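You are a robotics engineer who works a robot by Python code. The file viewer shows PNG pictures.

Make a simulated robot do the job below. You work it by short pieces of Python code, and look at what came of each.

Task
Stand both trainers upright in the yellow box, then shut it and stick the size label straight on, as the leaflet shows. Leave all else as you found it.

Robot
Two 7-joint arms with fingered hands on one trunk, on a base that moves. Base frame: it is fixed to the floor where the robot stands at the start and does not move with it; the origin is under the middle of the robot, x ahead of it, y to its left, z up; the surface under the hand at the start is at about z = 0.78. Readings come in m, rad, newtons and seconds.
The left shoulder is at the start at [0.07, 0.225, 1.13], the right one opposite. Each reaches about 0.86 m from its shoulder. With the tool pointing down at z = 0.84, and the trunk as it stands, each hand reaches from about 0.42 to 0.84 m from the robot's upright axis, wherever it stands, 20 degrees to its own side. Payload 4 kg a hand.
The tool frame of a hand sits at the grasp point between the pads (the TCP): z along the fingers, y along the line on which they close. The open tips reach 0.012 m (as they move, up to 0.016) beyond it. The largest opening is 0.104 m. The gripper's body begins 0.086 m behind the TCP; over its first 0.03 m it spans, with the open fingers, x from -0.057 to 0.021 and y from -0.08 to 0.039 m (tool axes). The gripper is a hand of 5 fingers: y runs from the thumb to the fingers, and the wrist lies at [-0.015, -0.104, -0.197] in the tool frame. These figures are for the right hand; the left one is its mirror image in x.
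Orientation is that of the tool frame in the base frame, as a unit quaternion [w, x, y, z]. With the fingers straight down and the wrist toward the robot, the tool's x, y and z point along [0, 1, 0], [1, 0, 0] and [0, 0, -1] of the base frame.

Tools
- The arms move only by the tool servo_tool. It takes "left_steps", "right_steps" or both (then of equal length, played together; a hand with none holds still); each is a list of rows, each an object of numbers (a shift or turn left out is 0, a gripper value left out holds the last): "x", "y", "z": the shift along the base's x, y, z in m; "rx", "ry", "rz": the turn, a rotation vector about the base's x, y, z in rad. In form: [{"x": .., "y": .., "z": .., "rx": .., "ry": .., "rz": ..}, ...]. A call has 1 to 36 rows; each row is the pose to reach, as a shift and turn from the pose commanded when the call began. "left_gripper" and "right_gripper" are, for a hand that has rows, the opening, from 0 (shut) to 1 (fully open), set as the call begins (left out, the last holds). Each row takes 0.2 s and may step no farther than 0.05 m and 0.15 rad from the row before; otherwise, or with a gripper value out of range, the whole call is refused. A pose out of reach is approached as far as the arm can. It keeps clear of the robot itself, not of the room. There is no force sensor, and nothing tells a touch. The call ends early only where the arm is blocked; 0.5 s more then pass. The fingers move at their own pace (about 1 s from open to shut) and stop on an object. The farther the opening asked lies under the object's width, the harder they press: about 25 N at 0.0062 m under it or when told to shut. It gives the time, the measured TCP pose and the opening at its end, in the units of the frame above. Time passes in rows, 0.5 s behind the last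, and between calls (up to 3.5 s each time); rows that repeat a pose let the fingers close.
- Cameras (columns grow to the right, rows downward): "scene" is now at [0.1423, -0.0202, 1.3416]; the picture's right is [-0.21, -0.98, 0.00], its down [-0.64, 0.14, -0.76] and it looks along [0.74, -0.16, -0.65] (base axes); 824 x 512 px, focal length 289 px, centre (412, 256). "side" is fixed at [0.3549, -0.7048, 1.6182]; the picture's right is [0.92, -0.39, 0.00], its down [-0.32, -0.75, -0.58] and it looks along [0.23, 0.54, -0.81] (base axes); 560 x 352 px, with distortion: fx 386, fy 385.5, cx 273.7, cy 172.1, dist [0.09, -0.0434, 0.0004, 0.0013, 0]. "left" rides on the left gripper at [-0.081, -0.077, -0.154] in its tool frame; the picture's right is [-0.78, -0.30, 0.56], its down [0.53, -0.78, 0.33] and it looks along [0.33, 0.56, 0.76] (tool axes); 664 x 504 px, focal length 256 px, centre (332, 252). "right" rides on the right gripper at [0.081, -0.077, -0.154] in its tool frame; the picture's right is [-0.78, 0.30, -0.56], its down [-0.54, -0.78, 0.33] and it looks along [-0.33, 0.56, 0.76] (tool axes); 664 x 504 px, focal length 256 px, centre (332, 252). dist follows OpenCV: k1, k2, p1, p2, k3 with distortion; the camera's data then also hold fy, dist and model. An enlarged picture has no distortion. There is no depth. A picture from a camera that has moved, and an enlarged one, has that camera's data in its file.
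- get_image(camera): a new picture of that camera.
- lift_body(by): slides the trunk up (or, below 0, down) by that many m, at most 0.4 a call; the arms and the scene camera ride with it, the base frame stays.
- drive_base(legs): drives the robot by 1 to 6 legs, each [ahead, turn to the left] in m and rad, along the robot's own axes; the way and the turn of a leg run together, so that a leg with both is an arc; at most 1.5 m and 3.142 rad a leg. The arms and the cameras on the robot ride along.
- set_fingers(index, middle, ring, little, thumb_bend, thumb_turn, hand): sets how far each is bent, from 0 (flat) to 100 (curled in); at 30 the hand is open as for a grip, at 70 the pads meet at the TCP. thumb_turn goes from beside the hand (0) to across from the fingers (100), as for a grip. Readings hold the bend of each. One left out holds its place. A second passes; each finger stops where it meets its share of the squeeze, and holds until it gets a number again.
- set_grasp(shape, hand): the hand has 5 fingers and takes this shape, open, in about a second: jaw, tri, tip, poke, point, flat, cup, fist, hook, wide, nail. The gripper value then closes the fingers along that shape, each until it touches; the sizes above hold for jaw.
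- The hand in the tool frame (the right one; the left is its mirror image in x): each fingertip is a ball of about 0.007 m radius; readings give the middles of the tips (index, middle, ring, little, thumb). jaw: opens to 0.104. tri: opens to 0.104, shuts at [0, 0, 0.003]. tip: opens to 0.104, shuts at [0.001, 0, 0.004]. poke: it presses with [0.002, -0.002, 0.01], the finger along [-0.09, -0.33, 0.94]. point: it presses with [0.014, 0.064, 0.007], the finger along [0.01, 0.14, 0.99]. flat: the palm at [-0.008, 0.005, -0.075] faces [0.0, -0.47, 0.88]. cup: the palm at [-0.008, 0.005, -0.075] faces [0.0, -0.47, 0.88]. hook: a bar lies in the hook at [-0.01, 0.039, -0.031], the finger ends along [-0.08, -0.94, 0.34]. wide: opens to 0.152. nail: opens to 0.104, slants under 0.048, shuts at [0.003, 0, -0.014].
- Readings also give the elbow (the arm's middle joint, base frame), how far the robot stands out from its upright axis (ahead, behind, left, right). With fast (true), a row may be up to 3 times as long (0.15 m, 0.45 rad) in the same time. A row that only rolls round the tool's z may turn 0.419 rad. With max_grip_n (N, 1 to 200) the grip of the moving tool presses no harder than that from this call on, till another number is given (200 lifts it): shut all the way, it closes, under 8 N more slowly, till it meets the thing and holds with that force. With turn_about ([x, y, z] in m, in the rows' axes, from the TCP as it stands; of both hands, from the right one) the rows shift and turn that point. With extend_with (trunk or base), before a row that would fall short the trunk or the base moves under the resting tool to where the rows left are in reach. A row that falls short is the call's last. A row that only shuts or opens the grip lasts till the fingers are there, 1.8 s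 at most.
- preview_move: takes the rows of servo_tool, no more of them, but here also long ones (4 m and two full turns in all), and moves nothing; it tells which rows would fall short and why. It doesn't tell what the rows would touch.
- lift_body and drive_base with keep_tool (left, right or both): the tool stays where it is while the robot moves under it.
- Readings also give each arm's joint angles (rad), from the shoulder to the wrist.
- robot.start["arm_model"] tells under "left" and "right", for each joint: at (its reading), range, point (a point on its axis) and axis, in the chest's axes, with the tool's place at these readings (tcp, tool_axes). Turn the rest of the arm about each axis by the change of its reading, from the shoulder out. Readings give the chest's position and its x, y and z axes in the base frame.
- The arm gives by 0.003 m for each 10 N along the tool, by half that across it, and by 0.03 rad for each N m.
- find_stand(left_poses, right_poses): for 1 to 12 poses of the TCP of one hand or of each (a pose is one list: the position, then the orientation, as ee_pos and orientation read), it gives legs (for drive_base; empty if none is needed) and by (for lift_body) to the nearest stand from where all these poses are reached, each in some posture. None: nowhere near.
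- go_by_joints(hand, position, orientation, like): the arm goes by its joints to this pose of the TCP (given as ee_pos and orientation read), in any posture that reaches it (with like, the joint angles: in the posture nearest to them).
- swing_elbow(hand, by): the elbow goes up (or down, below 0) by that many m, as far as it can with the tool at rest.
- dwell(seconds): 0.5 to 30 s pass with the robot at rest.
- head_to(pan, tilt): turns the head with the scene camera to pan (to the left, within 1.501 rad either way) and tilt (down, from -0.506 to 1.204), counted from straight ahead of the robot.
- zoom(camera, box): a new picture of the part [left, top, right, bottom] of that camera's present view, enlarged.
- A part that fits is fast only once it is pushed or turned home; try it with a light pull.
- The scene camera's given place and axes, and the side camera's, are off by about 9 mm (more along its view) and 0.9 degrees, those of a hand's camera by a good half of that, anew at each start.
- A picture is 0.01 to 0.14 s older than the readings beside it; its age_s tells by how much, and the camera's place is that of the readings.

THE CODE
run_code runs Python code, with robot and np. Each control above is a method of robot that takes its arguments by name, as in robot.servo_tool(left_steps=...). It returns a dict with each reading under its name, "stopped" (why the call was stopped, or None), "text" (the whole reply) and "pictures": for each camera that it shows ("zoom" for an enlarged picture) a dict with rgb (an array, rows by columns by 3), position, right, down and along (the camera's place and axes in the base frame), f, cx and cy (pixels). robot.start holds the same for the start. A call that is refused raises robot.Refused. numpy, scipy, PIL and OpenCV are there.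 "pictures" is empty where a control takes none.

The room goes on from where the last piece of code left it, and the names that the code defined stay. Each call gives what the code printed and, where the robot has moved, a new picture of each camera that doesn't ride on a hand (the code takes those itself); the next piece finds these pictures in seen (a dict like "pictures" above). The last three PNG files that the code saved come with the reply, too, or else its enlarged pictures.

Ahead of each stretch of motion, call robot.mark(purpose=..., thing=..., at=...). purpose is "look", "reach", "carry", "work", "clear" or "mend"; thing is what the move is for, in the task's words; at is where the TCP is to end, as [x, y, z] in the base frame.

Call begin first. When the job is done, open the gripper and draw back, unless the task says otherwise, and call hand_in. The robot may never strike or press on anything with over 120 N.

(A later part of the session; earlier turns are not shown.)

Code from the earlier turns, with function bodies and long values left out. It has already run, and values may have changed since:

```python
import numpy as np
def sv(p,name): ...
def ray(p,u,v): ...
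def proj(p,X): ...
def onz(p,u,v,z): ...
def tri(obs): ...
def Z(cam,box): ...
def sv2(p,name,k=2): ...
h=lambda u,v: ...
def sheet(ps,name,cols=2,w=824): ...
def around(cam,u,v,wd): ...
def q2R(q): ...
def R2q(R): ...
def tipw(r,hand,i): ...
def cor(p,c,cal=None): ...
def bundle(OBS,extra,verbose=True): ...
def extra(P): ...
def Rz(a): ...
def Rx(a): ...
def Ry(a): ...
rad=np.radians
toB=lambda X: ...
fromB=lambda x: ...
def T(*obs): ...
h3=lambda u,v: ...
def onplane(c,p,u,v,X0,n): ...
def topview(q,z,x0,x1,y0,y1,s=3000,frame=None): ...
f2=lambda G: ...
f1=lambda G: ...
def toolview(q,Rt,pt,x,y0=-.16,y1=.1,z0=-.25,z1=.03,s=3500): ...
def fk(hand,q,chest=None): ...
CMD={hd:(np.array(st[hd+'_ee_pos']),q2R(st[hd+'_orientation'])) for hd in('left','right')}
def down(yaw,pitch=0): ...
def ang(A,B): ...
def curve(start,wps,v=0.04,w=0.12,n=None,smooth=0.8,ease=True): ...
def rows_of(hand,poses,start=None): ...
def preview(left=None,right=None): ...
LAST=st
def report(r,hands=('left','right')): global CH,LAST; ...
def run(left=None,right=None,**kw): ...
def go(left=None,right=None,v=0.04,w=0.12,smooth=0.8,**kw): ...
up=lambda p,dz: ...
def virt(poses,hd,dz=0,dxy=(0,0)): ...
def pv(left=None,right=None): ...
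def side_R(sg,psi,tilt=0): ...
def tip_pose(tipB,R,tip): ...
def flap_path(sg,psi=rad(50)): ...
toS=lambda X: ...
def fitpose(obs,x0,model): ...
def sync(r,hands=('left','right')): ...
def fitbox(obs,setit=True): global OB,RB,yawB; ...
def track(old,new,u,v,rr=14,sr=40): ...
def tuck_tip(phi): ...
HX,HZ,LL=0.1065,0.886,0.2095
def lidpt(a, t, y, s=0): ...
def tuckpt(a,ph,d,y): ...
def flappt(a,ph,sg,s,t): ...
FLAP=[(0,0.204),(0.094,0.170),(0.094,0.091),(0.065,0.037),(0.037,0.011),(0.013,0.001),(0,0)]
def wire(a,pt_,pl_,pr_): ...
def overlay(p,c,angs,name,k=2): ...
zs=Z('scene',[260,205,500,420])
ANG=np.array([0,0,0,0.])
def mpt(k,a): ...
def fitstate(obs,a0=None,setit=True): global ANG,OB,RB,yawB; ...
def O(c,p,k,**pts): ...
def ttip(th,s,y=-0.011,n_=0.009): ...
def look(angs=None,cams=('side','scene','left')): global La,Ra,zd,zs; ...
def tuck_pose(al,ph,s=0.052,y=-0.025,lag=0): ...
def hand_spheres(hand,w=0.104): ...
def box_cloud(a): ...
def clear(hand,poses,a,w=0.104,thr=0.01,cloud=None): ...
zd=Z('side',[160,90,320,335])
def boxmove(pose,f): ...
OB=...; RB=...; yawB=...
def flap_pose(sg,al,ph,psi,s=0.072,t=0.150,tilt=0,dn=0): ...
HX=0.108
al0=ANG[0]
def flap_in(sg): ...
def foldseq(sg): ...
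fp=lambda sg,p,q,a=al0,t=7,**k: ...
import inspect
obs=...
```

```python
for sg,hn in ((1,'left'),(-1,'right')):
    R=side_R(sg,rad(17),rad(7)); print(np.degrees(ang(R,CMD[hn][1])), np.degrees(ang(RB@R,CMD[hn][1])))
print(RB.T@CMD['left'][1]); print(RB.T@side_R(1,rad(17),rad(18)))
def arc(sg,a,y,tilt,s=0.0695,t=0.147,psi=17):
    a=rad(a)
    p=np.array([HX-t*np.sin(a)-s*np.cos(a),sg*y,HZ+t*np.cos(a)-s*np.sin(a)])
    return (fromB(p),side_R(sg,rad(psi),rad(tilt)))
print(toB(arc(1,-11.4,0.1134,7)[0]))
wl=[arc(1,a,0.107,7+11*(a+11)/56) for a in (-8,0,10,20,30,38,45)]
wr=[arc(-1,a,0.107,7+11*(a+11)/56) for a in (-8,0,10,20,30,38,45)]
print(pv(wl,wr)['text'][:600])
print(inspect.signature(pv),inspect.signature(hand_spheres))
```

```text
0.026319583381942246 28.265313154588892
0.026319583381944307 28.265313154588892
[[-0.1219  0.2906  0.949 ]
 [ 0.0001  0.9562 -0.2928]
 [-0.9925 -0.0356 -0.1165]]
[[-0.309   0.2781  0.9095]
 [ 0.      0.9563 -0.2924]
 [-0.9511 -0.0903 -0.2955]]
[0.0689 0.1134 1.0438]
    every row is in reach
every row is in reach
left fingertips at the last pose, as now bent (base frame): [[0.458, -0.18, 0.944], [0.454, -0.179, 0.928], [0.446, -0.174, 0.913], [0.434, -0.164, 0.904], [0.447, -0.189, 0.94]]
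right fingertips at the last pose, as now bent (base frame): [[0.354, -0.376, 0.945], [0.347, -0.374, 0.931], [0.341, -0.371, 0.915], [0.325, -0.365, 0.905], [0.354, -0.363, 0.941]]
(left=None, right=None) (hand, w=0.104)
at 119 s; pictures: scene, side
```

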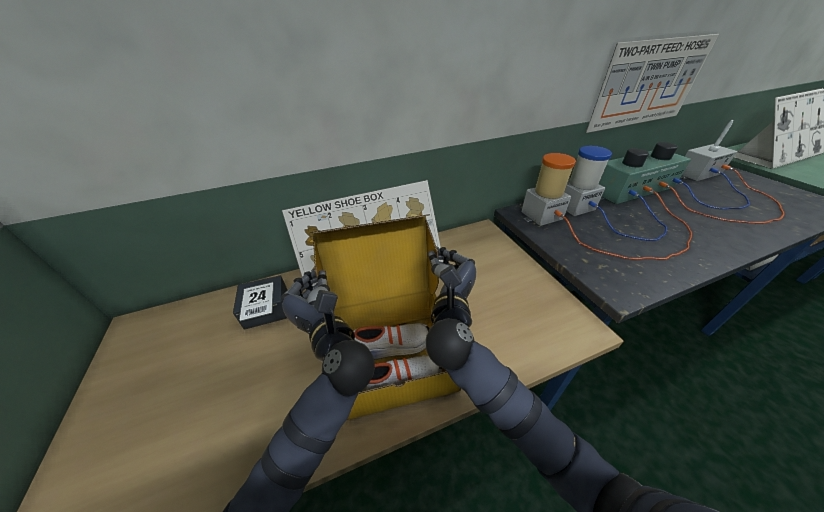

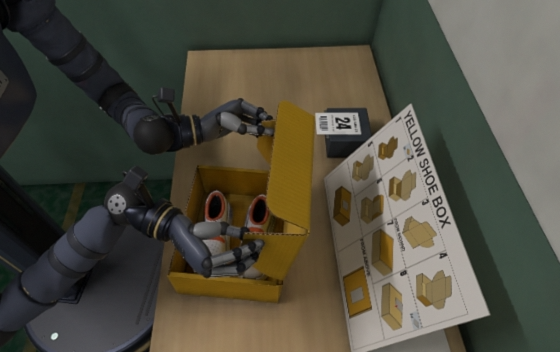

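```python
def arc(sg,a,y,tilt,s=0.0645,t=0.137,psi=17):
    a=rad(a); R=side_R(sg,rad(psi),rad(tilt))
    p=np.array([HX-t*np.sin(a)-s*np.cos(a),0,HZ+t*np.cos(a)-s*np.sin(a)])
    off=RB.T@R@np.array([sg*0.011,0.008,0.003])
    p=p-off; p[1]=sg*y
    return (fromB(p),R)
tl=lambda a:7+11*(a+11.4)/56
print(toB(arc(1,-11.4,0.107,7)[0]),toB(arc(1,45,0.107,18)[0]))
wl=[arc(1,a,0.107,tl(a)) for a in (-9,-4,2,8,14,20)]
wr=[arc(-1,a,0.107,tl(a)) for a in (-9,-4,2,8,14,20)]
robot.mark(purpose='work',thing='lid of the yellow box, by its side flaps',at=[float(v) for v in wr[-1][0]])
r=go(left=wl,right=wr,v=0.014,w=0.06,left_gripper=0.07,right_gripper=0.07)
for hnd in ('left','right'):
    print(hnd,toB(np.array(LAST[hnd+'_ee_pos'])),toB(CMD[hnd][0]),LAST[hnd+'_gripper_width'])
look([20,66,96,96])
```

```text
[0.068  0.107  1.0446] [-0.036   0.107   0.9493]
t 120.8 stopped None chest [-0.0006, 0.0007, 1.2317]
left [ 0.4866 -0.2026  1.004 ] box [-0.0035  0.1055  1.004 ] err mm [-2.  -0.6 -0.6] ang 0.006 w 0.0059 q [0.166, 0.098, -0.848, 2.04, -1.049, -1.456, 2.52] elb [0.2377, 0.1426, 0.9059]
right [ 0.3861 -0.3913  1.0052] box [-0.0026 -0.1083  1.0052] err mm [-1.1 -0.9  0.6] ang 0.01 w 0.0075 q [0.052, 0.278, -0.618, 2.194, -0.859, -1.272, 2.457] elb [-0.062, -0.3161, 0.913]
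left [-0.0035  0.1055  1.004 ] [-0.002   0.107   1.0046] 0.0059
right [-0.0026 -0.1083  1.0052] [-0.002  -0.107   1.0046] 0.0075
at 121 s; pictures: scene, side, a.png, b.png, c.png
```

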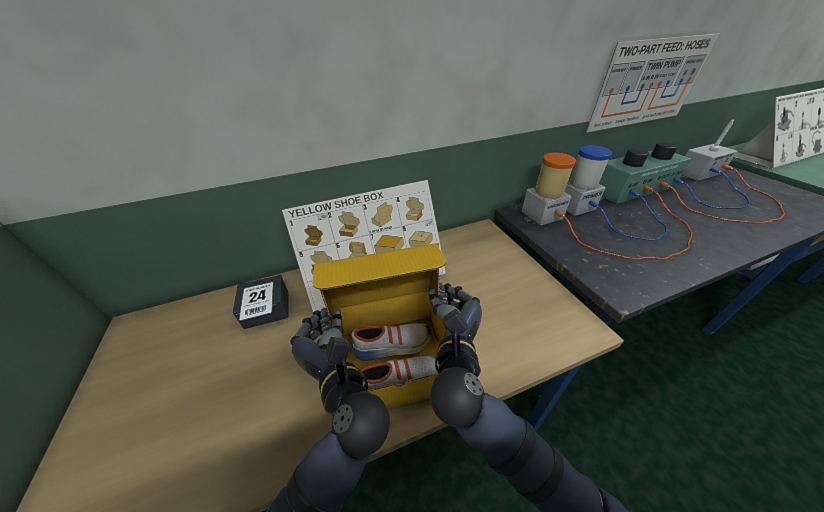

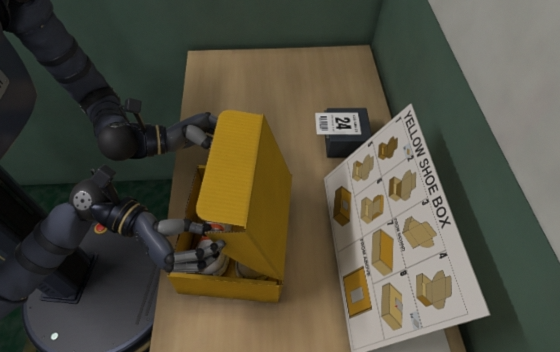

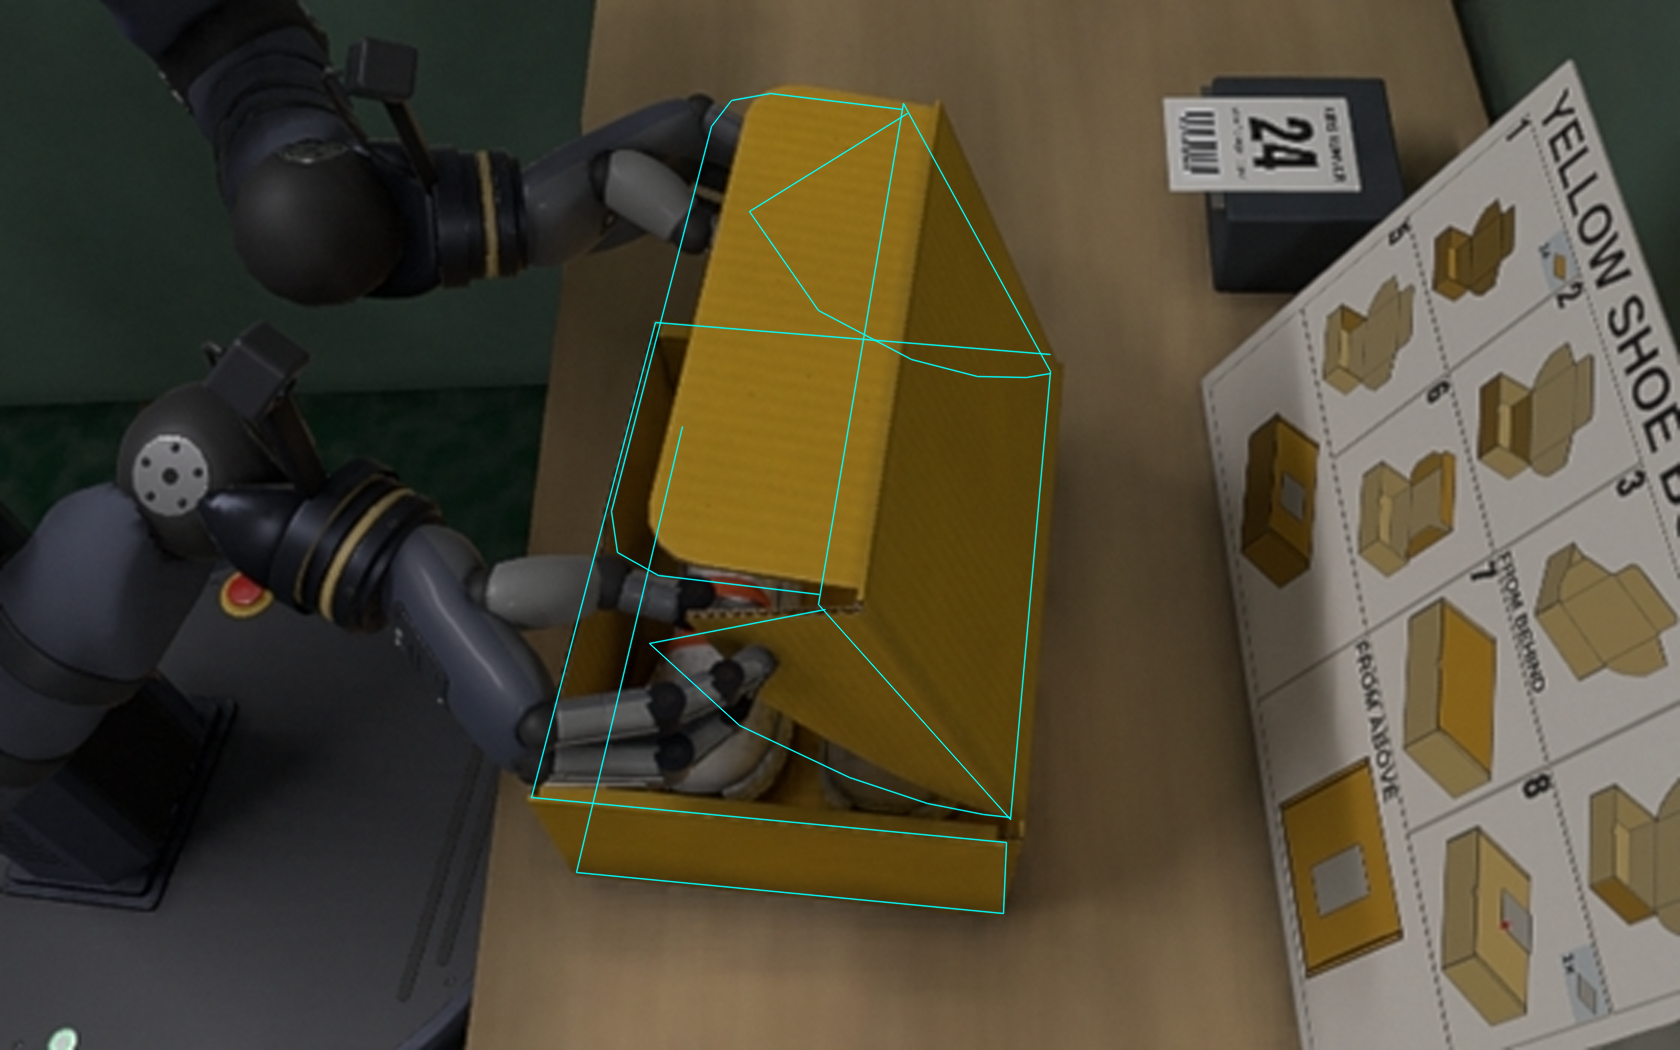

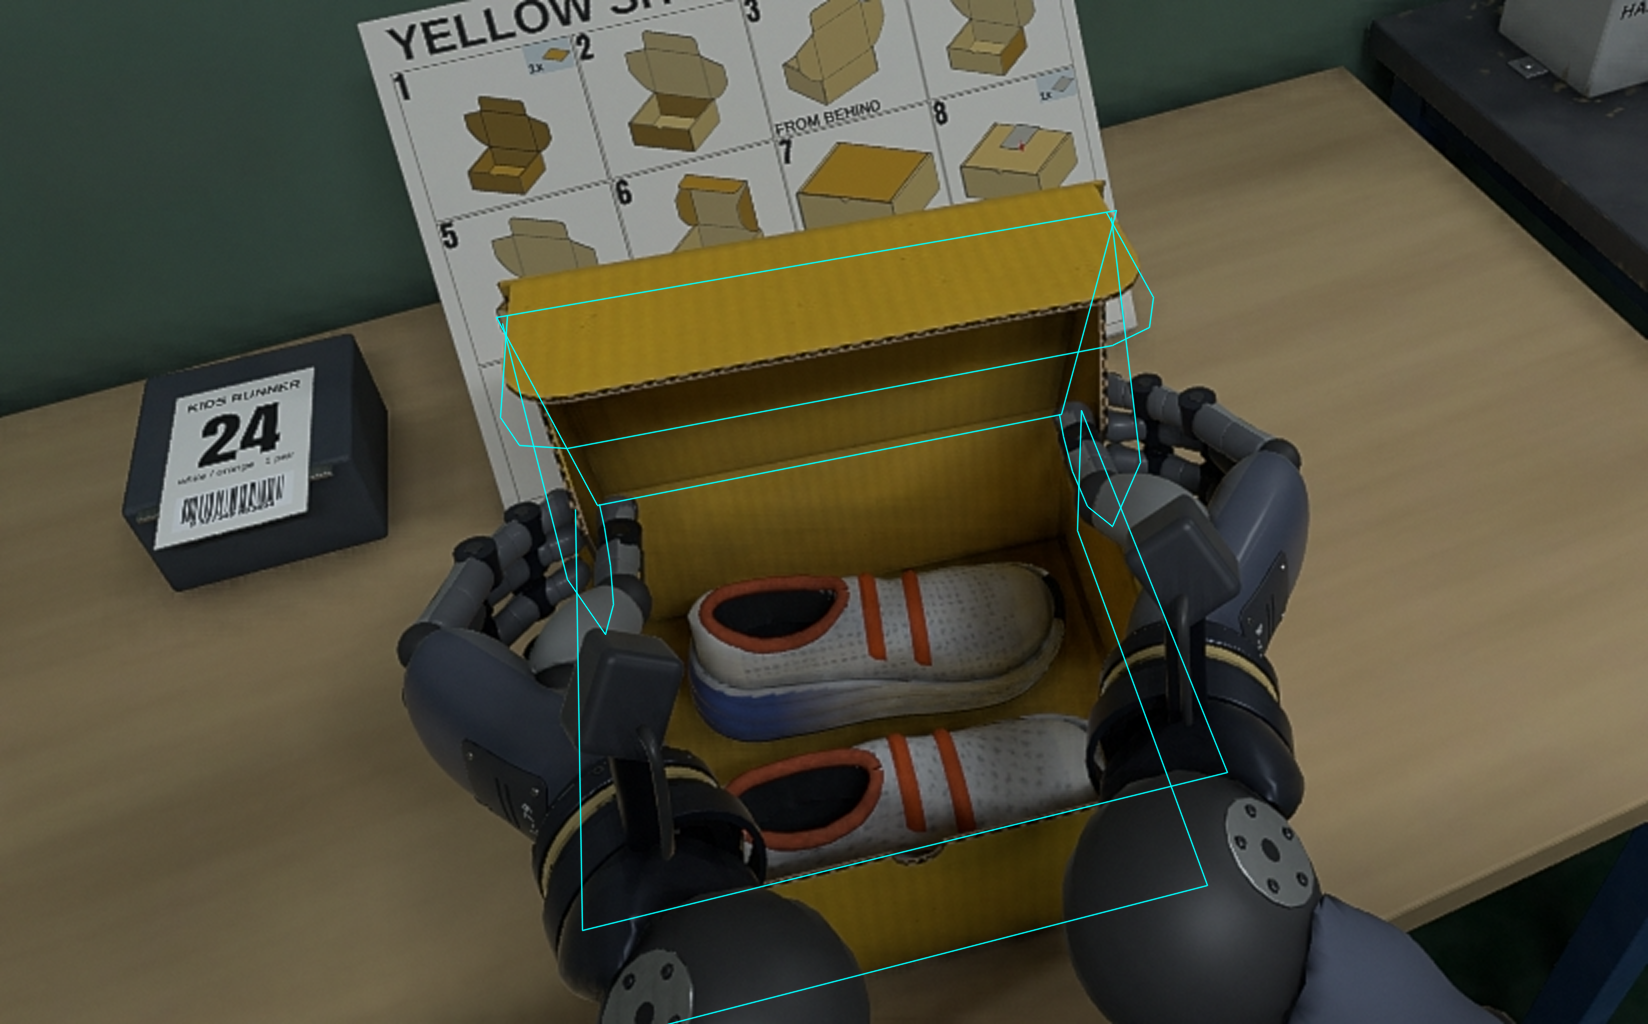

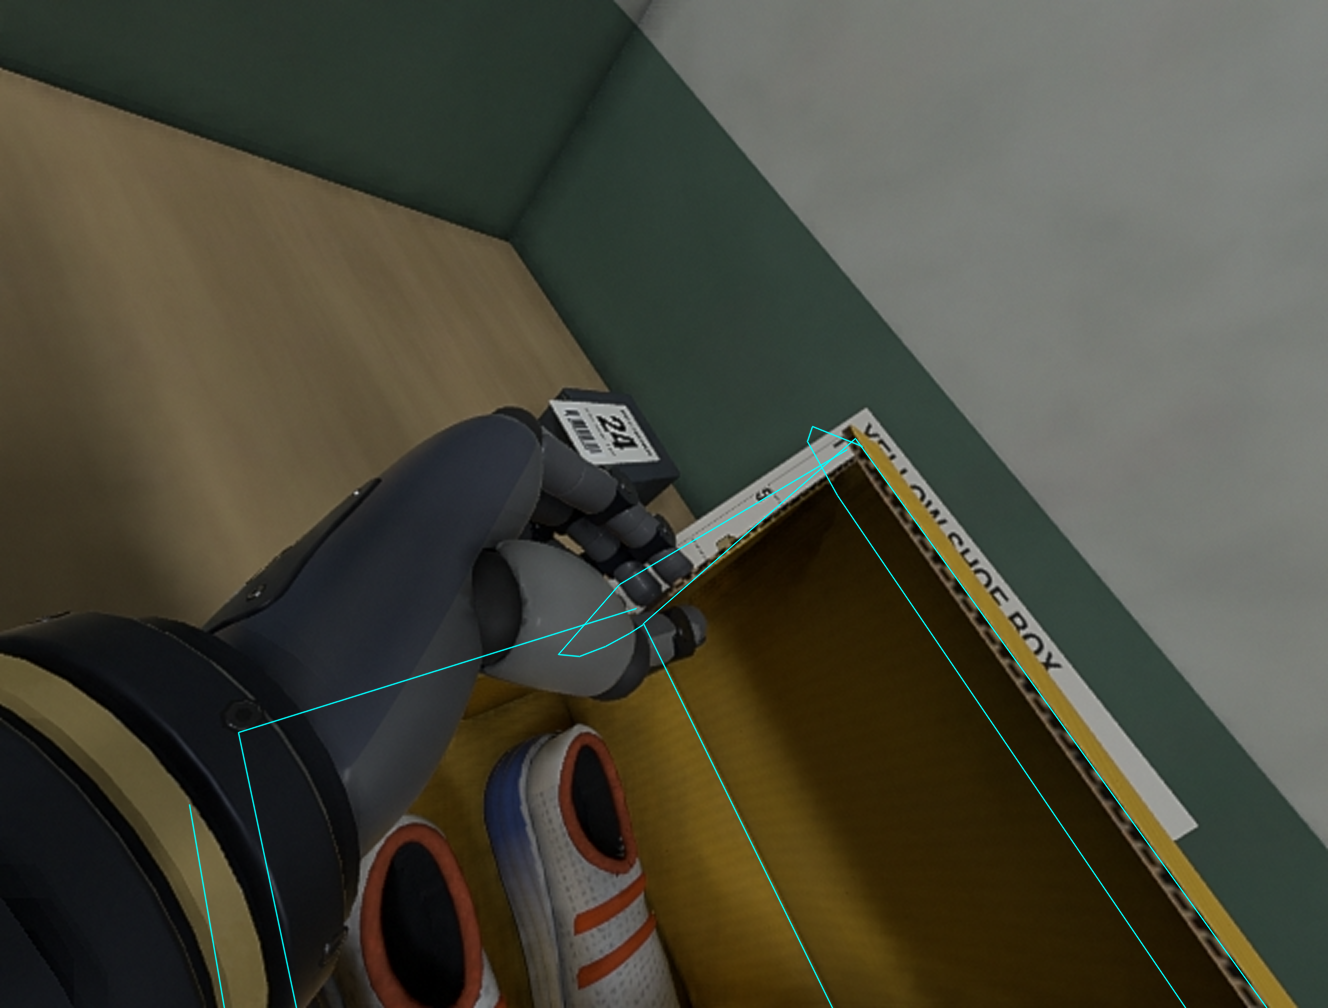

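```python
obs=O('side',zd,3,FRo=(529,797),FRB=(574,873),FLo=(657,324),lidL=(939,102),lidR=(864,598),fRt=(688,615))+O('scene',zs,2,lidL=(500,284),lidR=(1104,182))
print(fitstate(obs,[15,66,100,100]))
def st_():
  for hnd in ('left','right'):
    a=ANG[0]
    for i in range(5):
        p=toB(tipw(LAST,hnd,i)); d=np.array([p[0]-HX,p[2]-0.886]); t=d@np.array([-np.sin(a),np.cos(a)]); s=d@np.array([-np.cos(a),-np.sin(a)])
        print(hnd,i,'s,t,y',round(s,4),round(t,4),round(p[1],4),LAST[hnd+'_fingertips'][i])
st_()
look(list(np.degrees(ANG)),cams=('side','left','right'))
```

```text
res [-0.9 -0.2 -1.7 -0.2  0.5  0.3  0.1  1.6  1.5 -1.7  3.7  0.6  1.5  1.6 -0.9  1.7]
shift [ 0.0002 -0.0006  0.    ] OB [ 0.4396 -0.2977] yaw -28.43 lid,tuck,L,R [ 15.5  66.  100.  101.5]
None
left 0 s,t,y 0.0678 0.1452 0.1144 [-0.0054, 0.01, 0.004]
left 1 s,t,y 0.0759 0.1298 0.1144 [0.012, 0.01, 0.0042]
left 2 s,t,y 0.0866 0.1179 0.1148 [0.0276, 0.0094, 0.0005]
left 3 s,t,y 0.1042 0.1111 0.1181 [0.0419, 0.009, -0.0122]
left 4 s,t,y 0.0758 0.1442 0.0928 [-0.0007, -0.0126, 0.004]
right 0 s,t,y 0.0666 0.1468 -0.1152 [0.0058, 0.0089, 0.0034]
right 1 s,t,y 0.076 0.1333 -0.1135 [-0.0106, 0.0066, 0.0022]
right 2 s,t,y 0.0856 0.1196 -0.1153 [-0.0272, 0.0076, -0.0001]
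right 3 s,t,y 0.1044 0.1125 -0.1183 [-0.0424, 0.0065, -0.0136]
right 4 s,t,y 0.0766 0.1451 -0.0953 [-0.0003, -0.0125, 0.0016]
at 121 s; pictures: a.png, b.png, c.png
```

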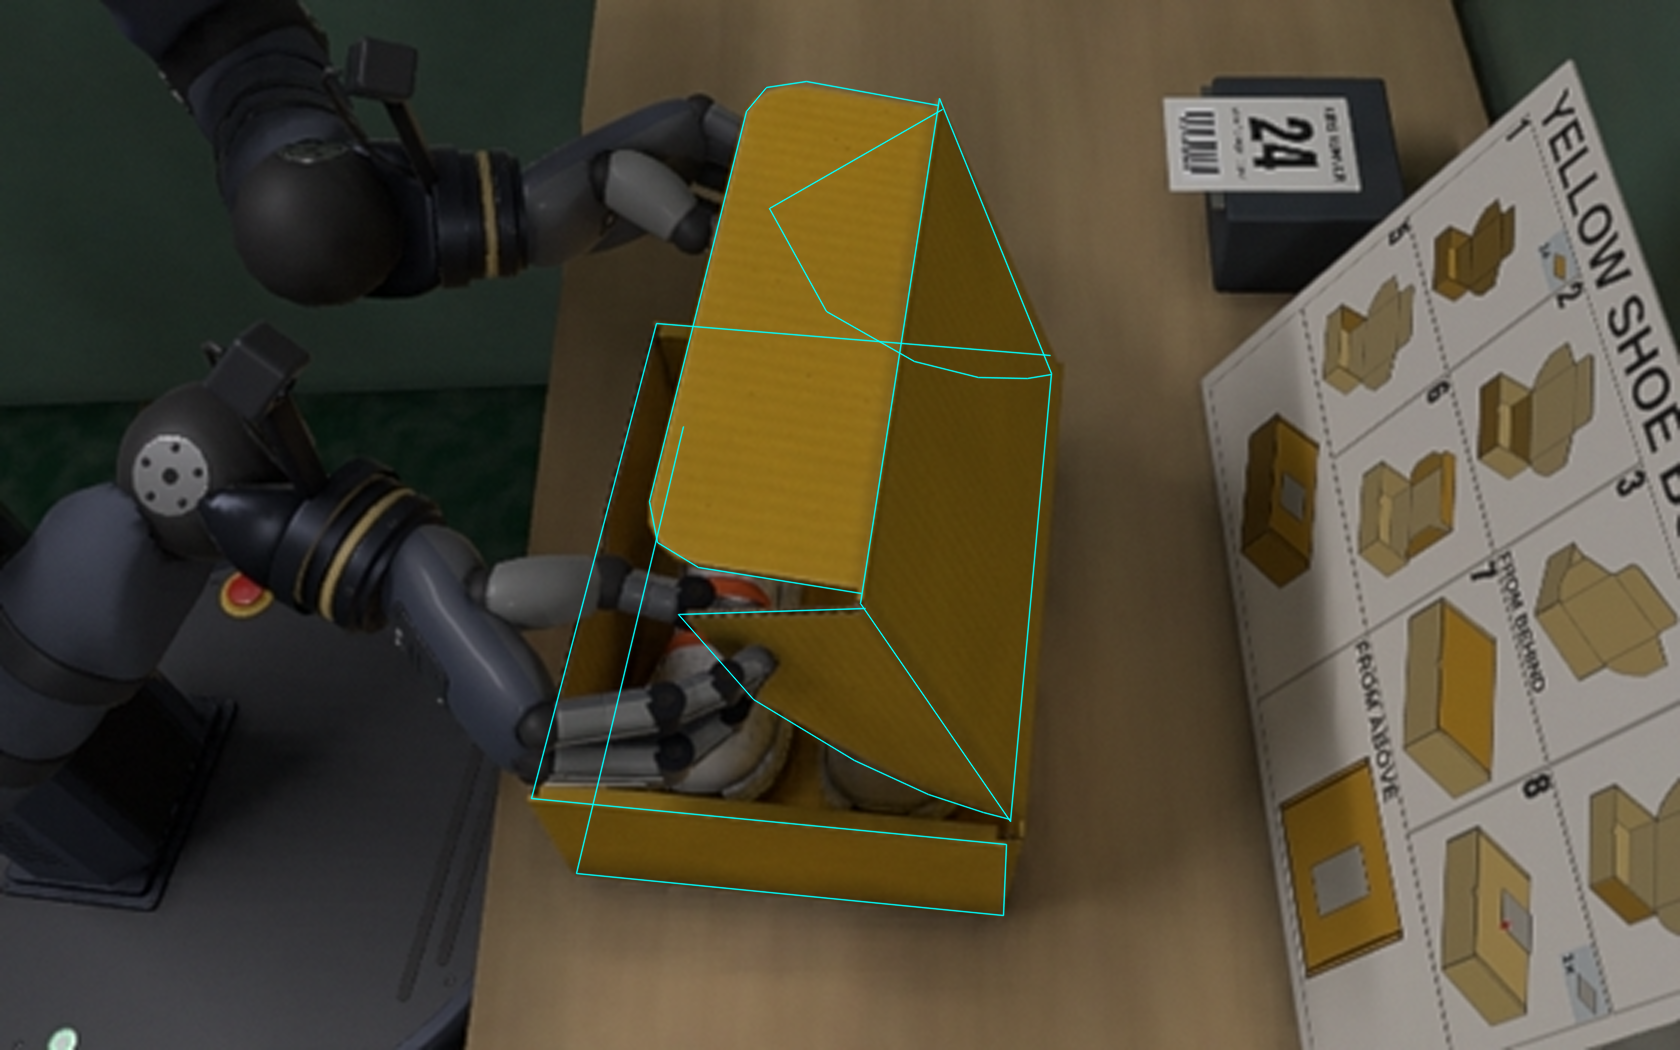

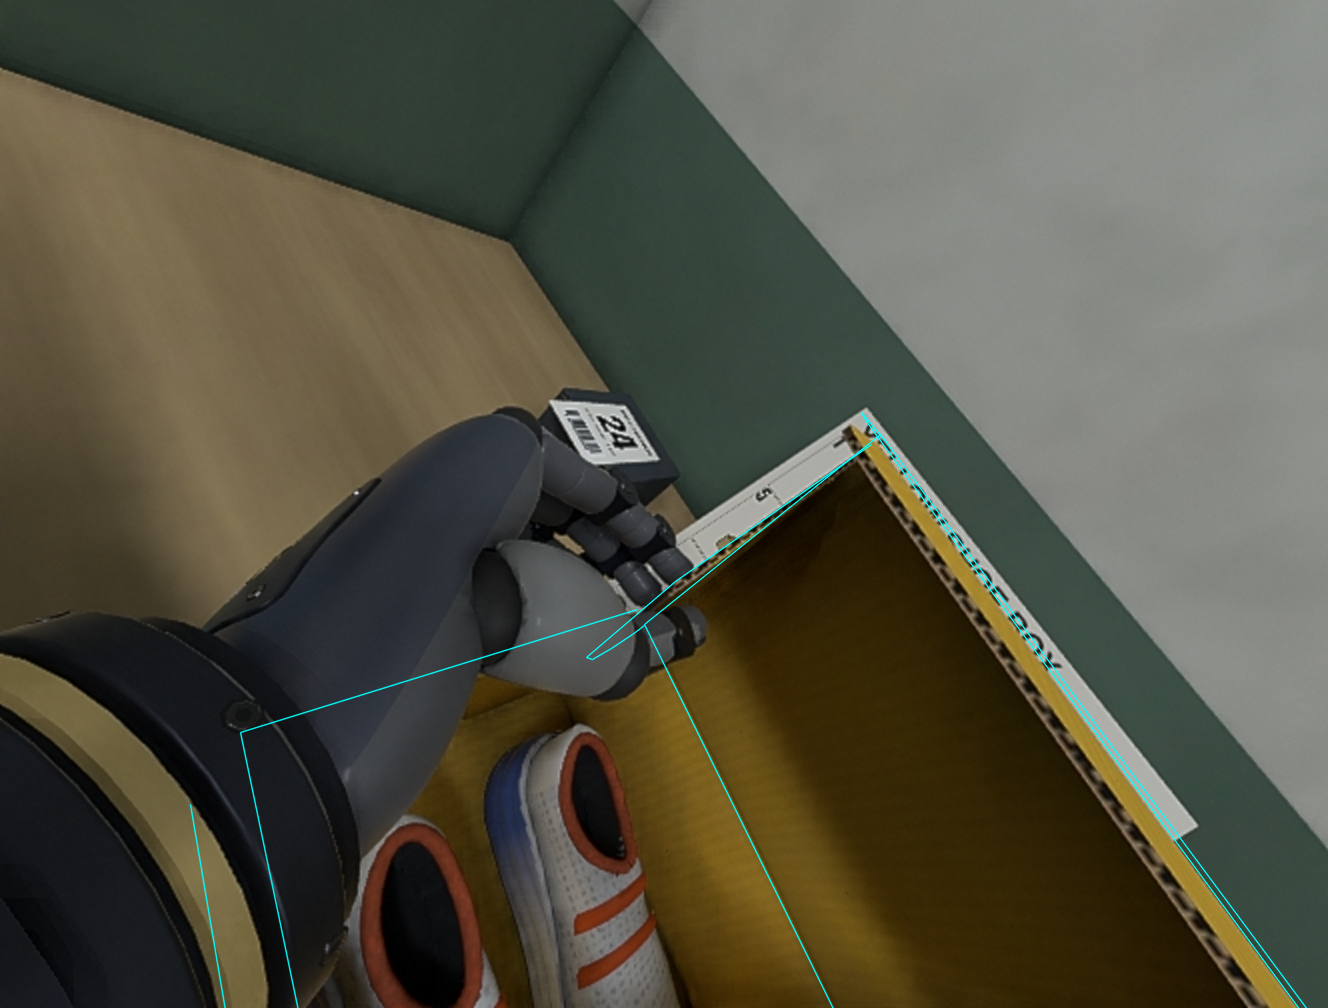

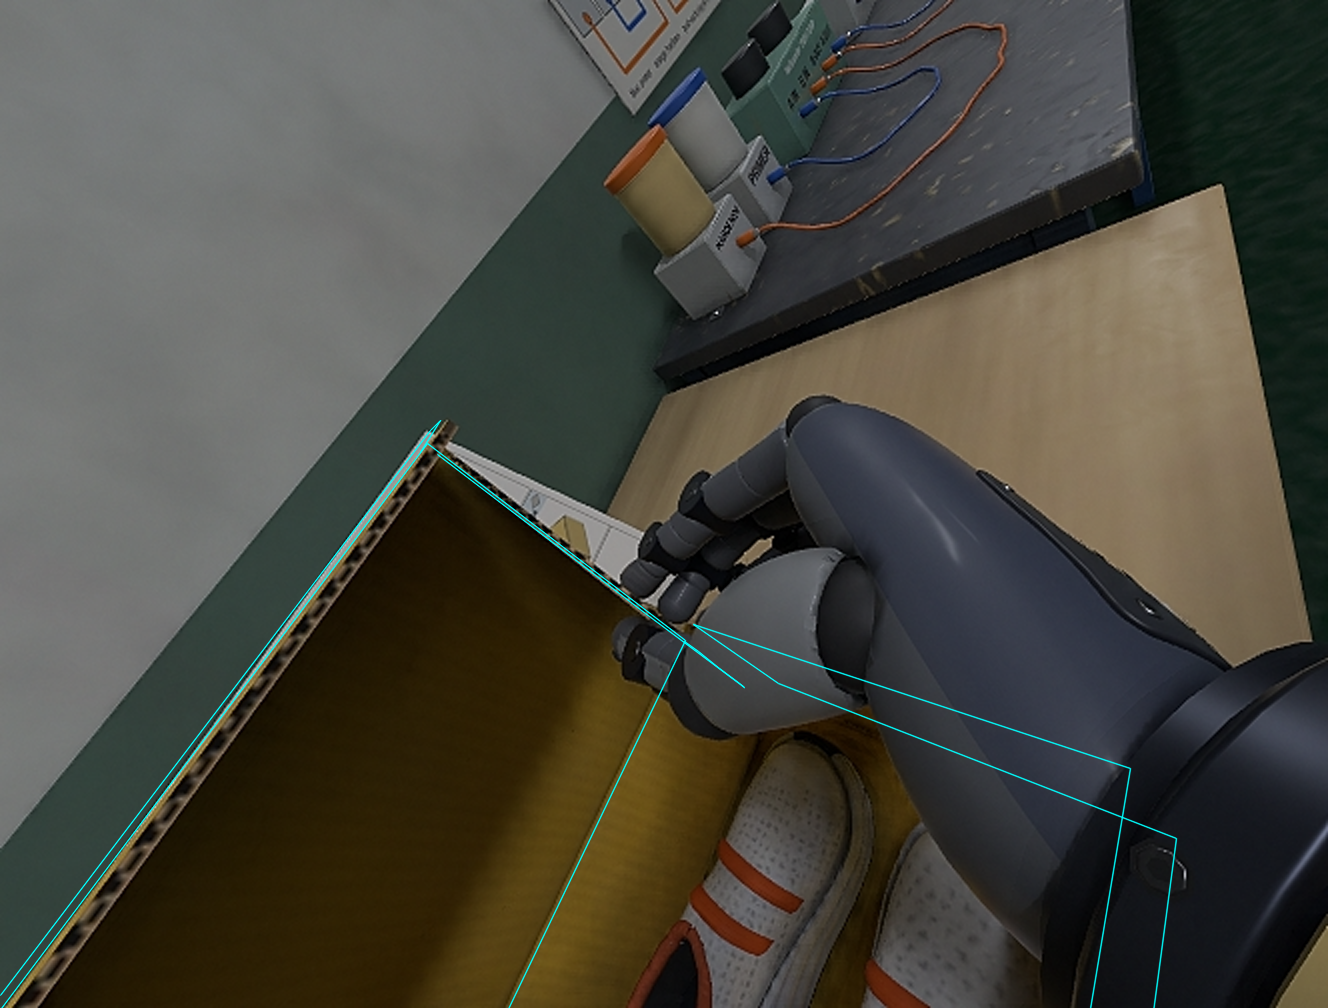

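```python
def arc(sg,a,y,tilt,s=0.0672,t=0.146,psi=17):
    a=rad(a); R=side_R(sg,rad(psi),rad(tilt))
    p=np.array([HX-t*np.sin(a)-s*np.cos(a),0,HZ+t*np.cos(a)-s*np.sin(a)])
    off=RB.T@R@np.array([-sg*0.0056,0.0095,0.0037])
    p=p-off; p[1]=sg*y
    return (fromB(p),R)
print(toB(arc(1,15.5,0.107,tl(20))[0]),toB(CMD['left'][0]))
al_=(18,22,27,32,37,42)
tl2=lambda a:tl(20)+(18-tl(20))*(a-15.5)/26.5
wl=[arc(1,a,0.107+0.003*(a-15.5)/26.5,tl2(a)) for a in al_]
wr=[arc(-1,a,0.1055+0.003*(a-15.5)/26.5,tl2(a)) for a in al_]
print(toB(wl[-1][0]))
print(clear('left',[wl[-1]],np.radians([42,66,98,98]),w=0.007,thr=0.02))
robot.mark(purpose='work',thing='lid of the yellow box, by its side flaps',at=[float(v) for v in wr[-1][0]])
r=go(left=wl,right=wr,v=0.014,w=0.06)
look([42,66,98,98],cams=('side','scene','left'))
```

```text
[-0.0032  0.107   1.0047] [-0.0025  0.1075  1.0046]
[-0.0474  0.11    0.9462]
0 [-0.047  0.11   0.946] ['flapL-index -3', 'wallL-little 14']
None
t 122.7 stopped None chest [-0.0001, 0.0007, 1.2313]
left [ 0.4495 -0.1803  0.9469] box [-0.0472  0.108   0.9469] err mm [-0.8 -1.8  0.7] ang 0.003 w 0.007 q [0.031, 0.145, -0.897, 2.046, -1.086, -1.468, 2.601] elb [0.2077, 0.1792, 0.9033]
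right [ 0.345  -0.372   0.9486] box [-0.0479 -0.1104  0.9486] err mm [-1.3 -1.4  2.4] ang 0.005 w 0.0058 q [-0.108, 0.321, -0.651, 2.21, -0.918, -1.26, 2.539] elb [-0.1106, -0.3016, 0.9144]
at 123 s; pictures: scene, side, a.png, b.png, c.png
```

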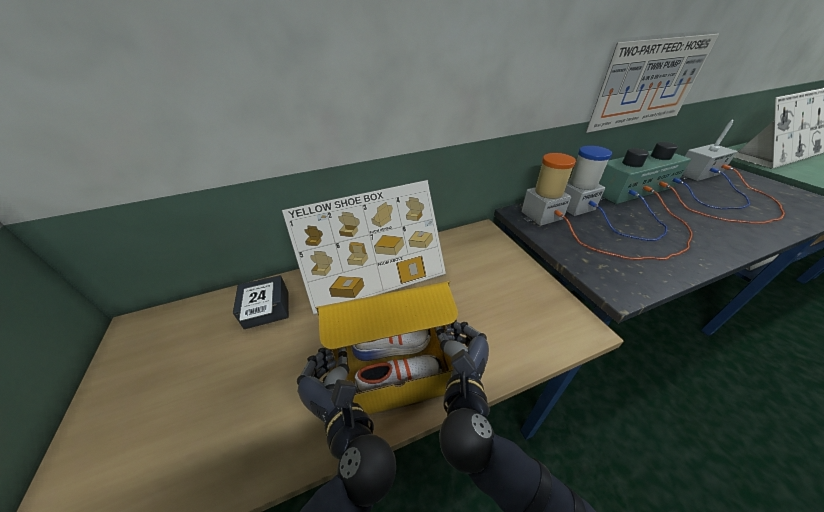

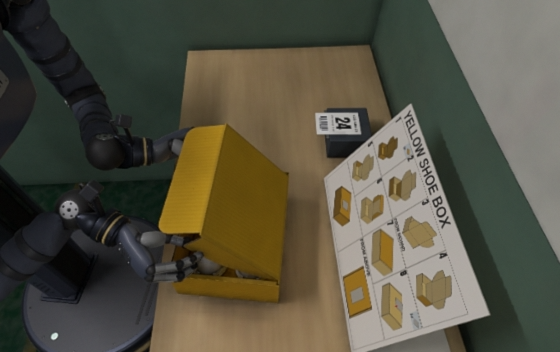

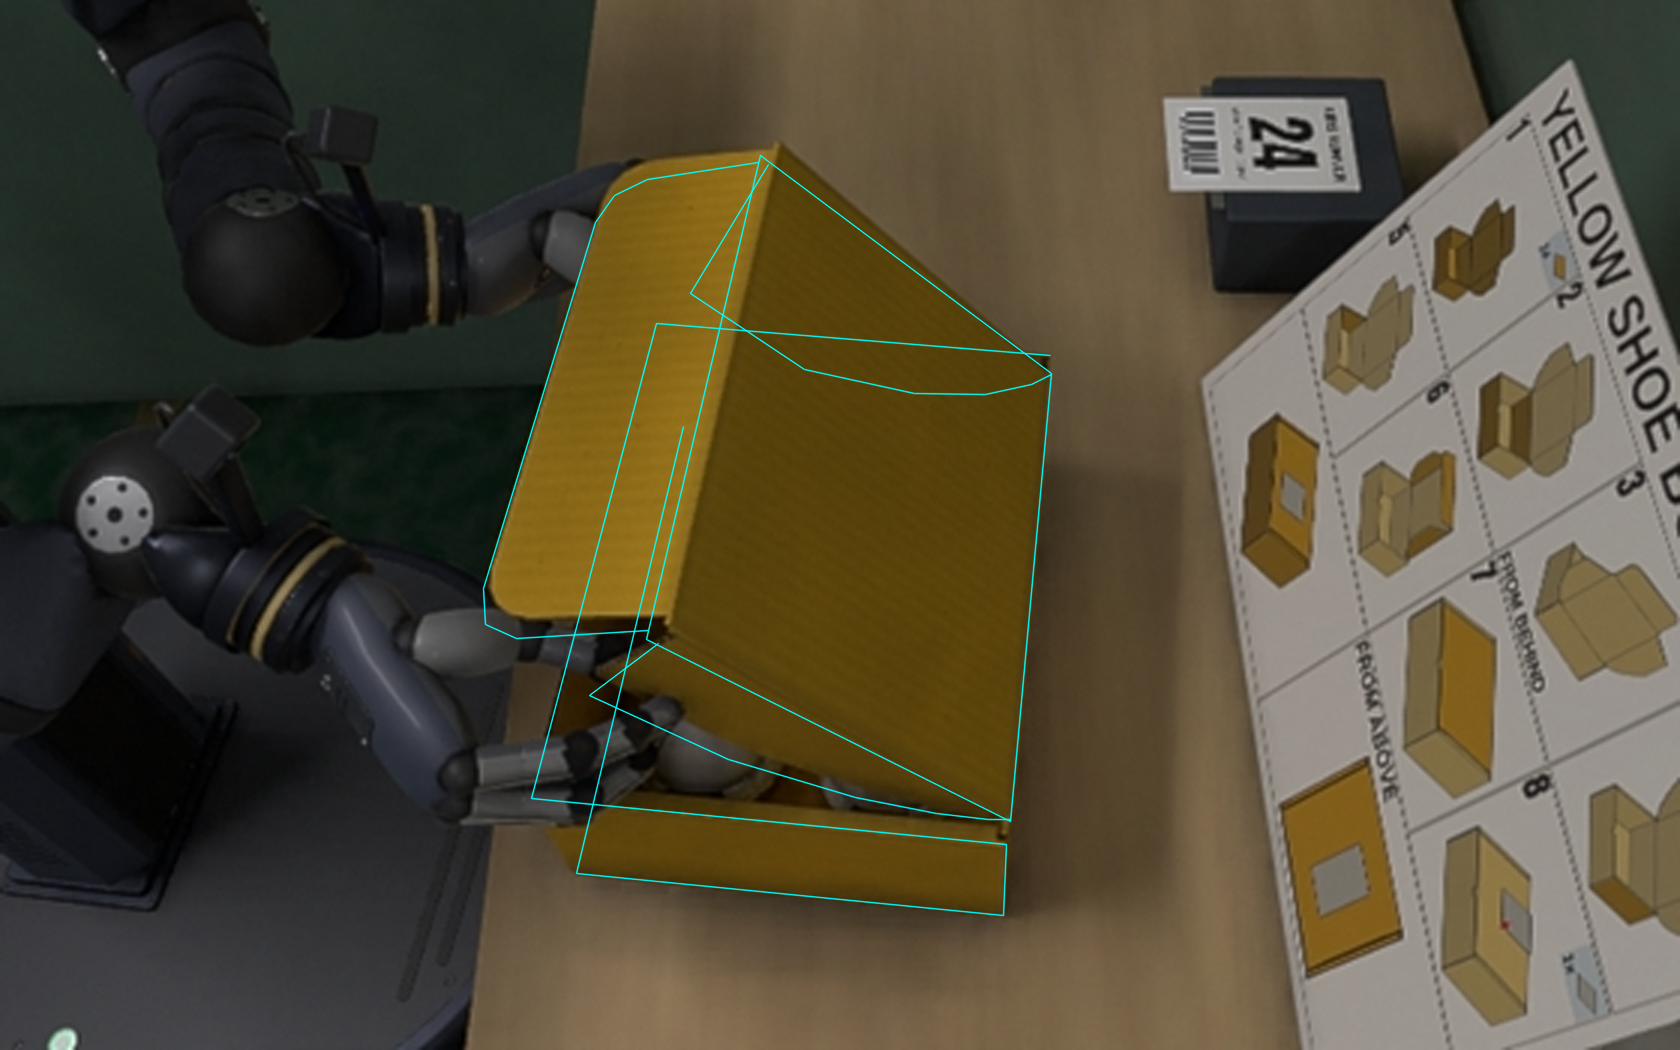

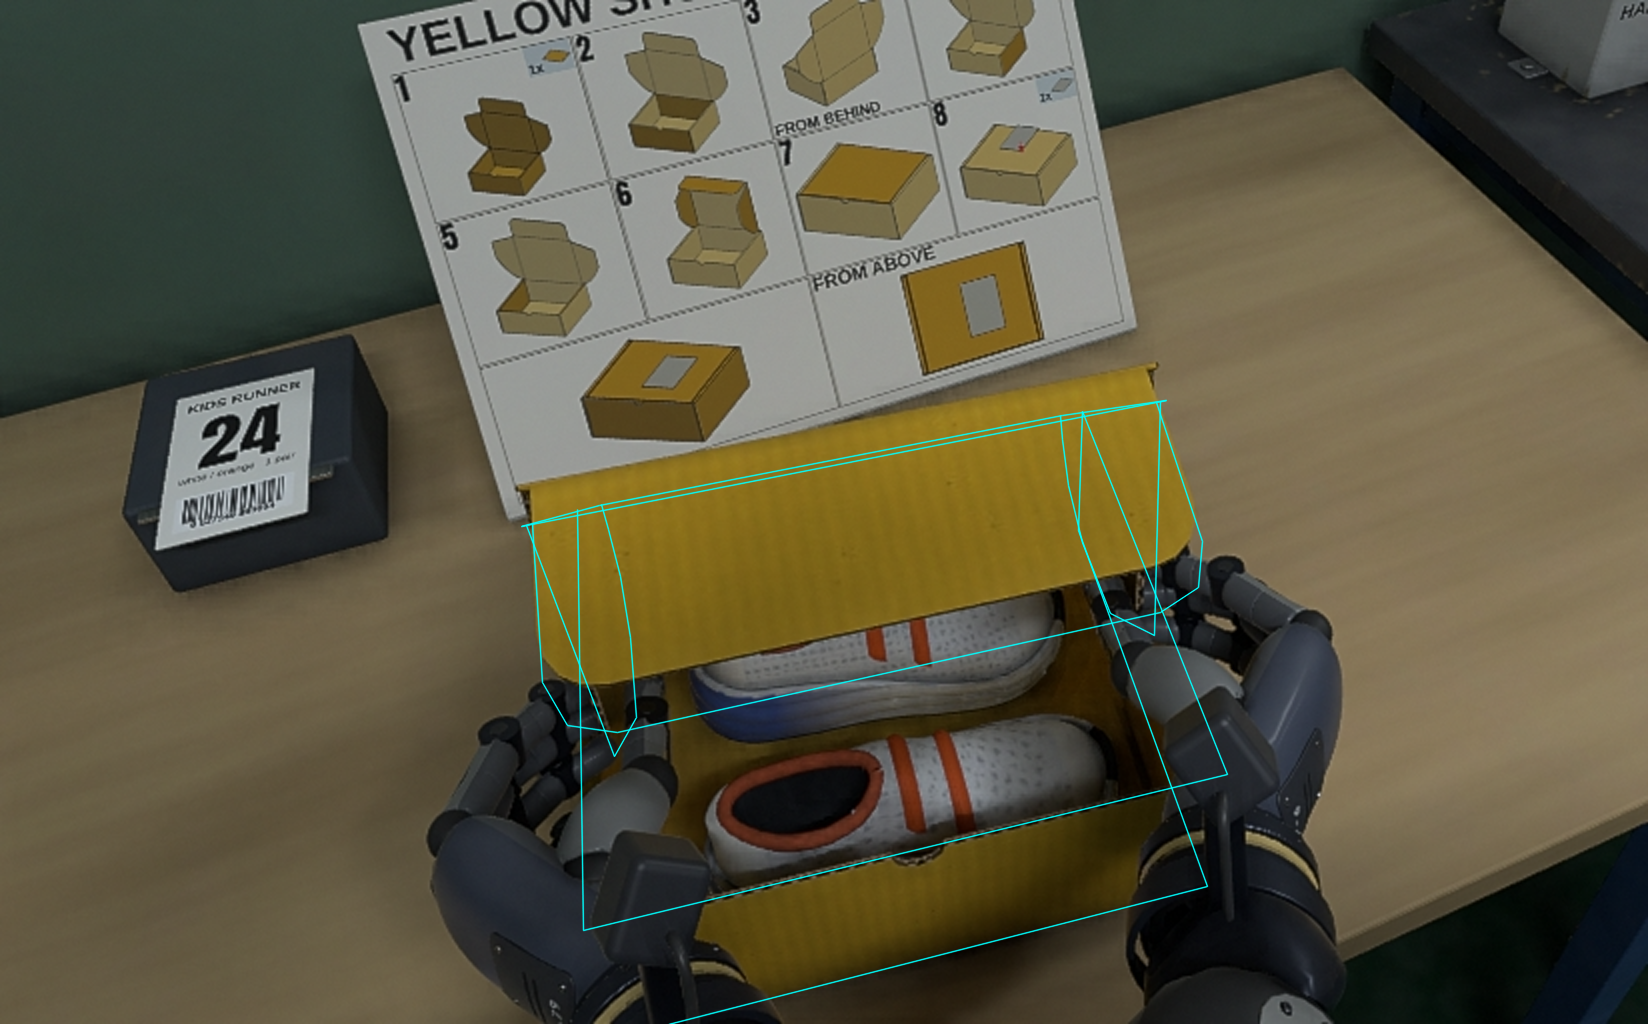

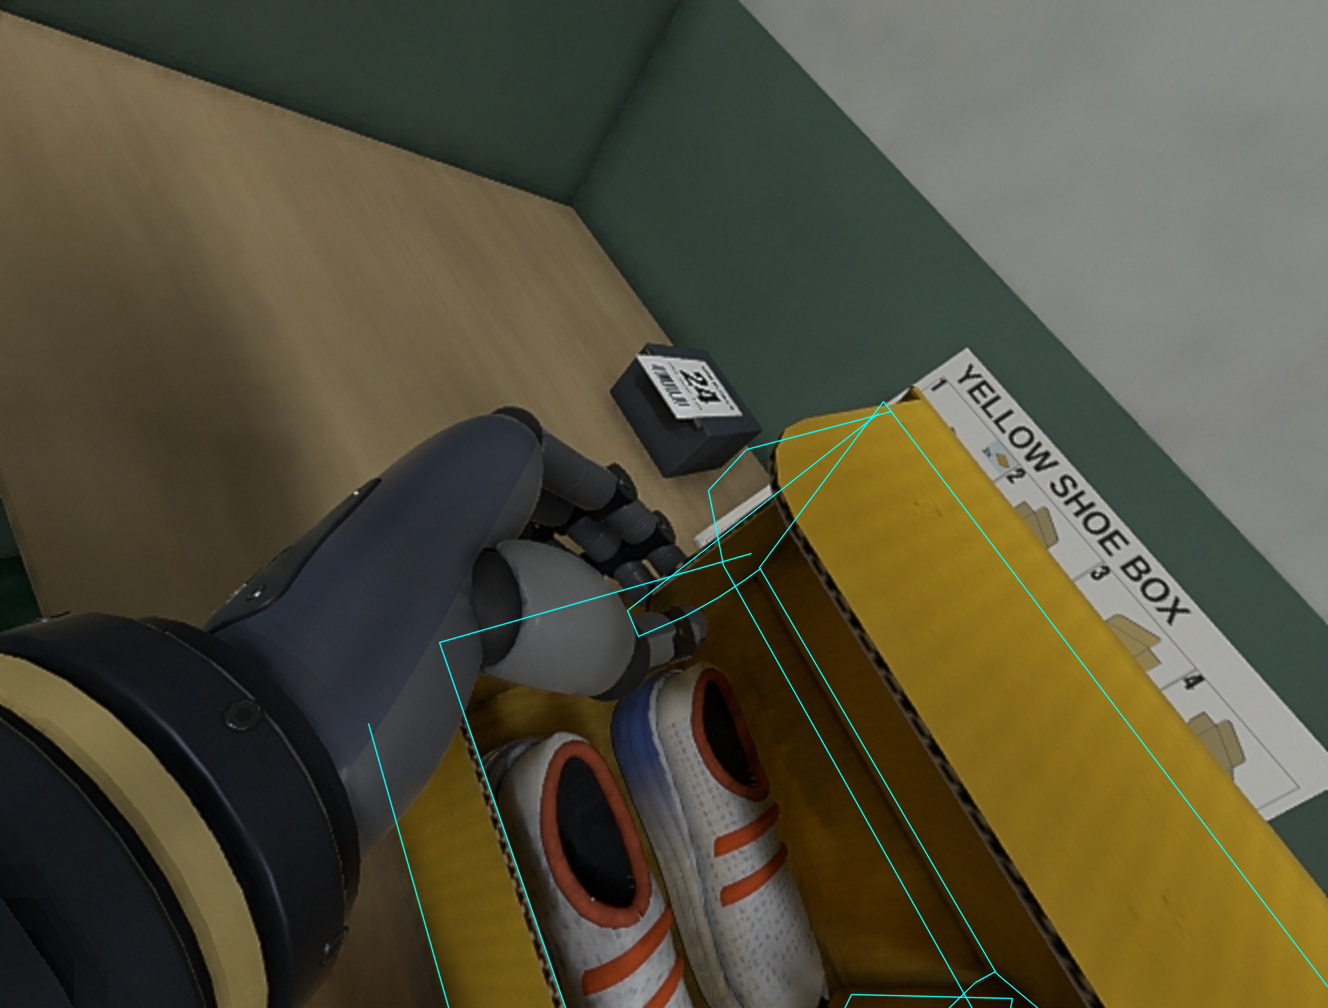

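```python
obs=O('side',zd,3,FRB=(574,873),lidL=(779,145),lidR=(668,629))+O('scene',zs,2,lidL=(518,487),lidR=(1157,365))
OBk,yawk=OB.copy(),yawB
print(fitstate(obs,[38,66,100,100]))
st_()
def tk(cam,p,k,uv,y=None):
    # tuck angle from a point on its free edge
    best=None
    for ph in np.arange(55,125,0.25):
        pts=np.array([proj(cor(p,cam),fromB(tuckpt(ANG[0],rad(ph),0.08,yy))) for yy in np.linspace(-0.1,0.1,81)])
        d=np.min(np.linalg.norm(pts-np.array(h(*uv) if k==2 else h3(*uv)),axis=1))
        if best is None or d<best[0]: best=(d,ph)
    return best
print(tuckpt(ANG[0],rad(66),0.08,0), lidpt(ANG[0],LL,0,0))
try:
    print(tk('scene',zs,2,(850,632)), tk('side',zd,3,(545,400)))
except Exception as e: print('err',e)
look(list(np.degrees(ANG)),cams=('side','scene'))
```

```text
res [-0.2 -0.1 -0.2  0.8  0.1 -0.7  0.9 -0.2 -0.9 -0. ]
shift [-0.0014 -0.0002  0.    ] OB [ 0.4383 -0.2972] yaw -28.48 lid,tuck,L,R [ 37.9  66.  100.  100. ]
None
left 0 s,t,y 0.0762 0.1399 0.1173 [-0.0049, 0.0107, 0.0037]
left 1 s,t,y 0.0889 0.1296 0.1162 [0.0114, 0.01, 0.0053]
left 2 s,t,y 0.105 0.1245 0.117 [0.0276, 0.0094, 0.0005]
left 3 s,t,y 0.1237 0.1266 0.1203 [0.0419, 0.009, -0.0122]
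left 4 s,t,y 0.0833 0.1429 0.0949 [-0.0007, -0.0126, 0.004]
right 0 s,t,y 0.0753 0.1426 -0.1171 [0.0057, 0.0083, 0.0035]
right 1 s,t,y 0.0898 0.1349 -0.1159 [-0.0106, 0.0066, 0.0022]
right 2 s,t,y 0.1046 0.1272 -0.1176 [-0.0272, 0.0076, -0.0001]
right 3 s,t,y 0.1246 0.1296 -0.1206 [-0.0424, 0.0065, -0.0136]
right 4 s,t,y 0.0828 0.1447 -0.0991 [0.0007, -0.0106, 0.0032]
[-0.0984  0.      1.032 ] [-0.0207  0.      1.0513]
(np.float64(0.002507652907524971), np.float64(110.0)) (np.float64(0.0024212008344193237), np.float64(87.75))
at 123 s; pictures: a.png, b.png
```

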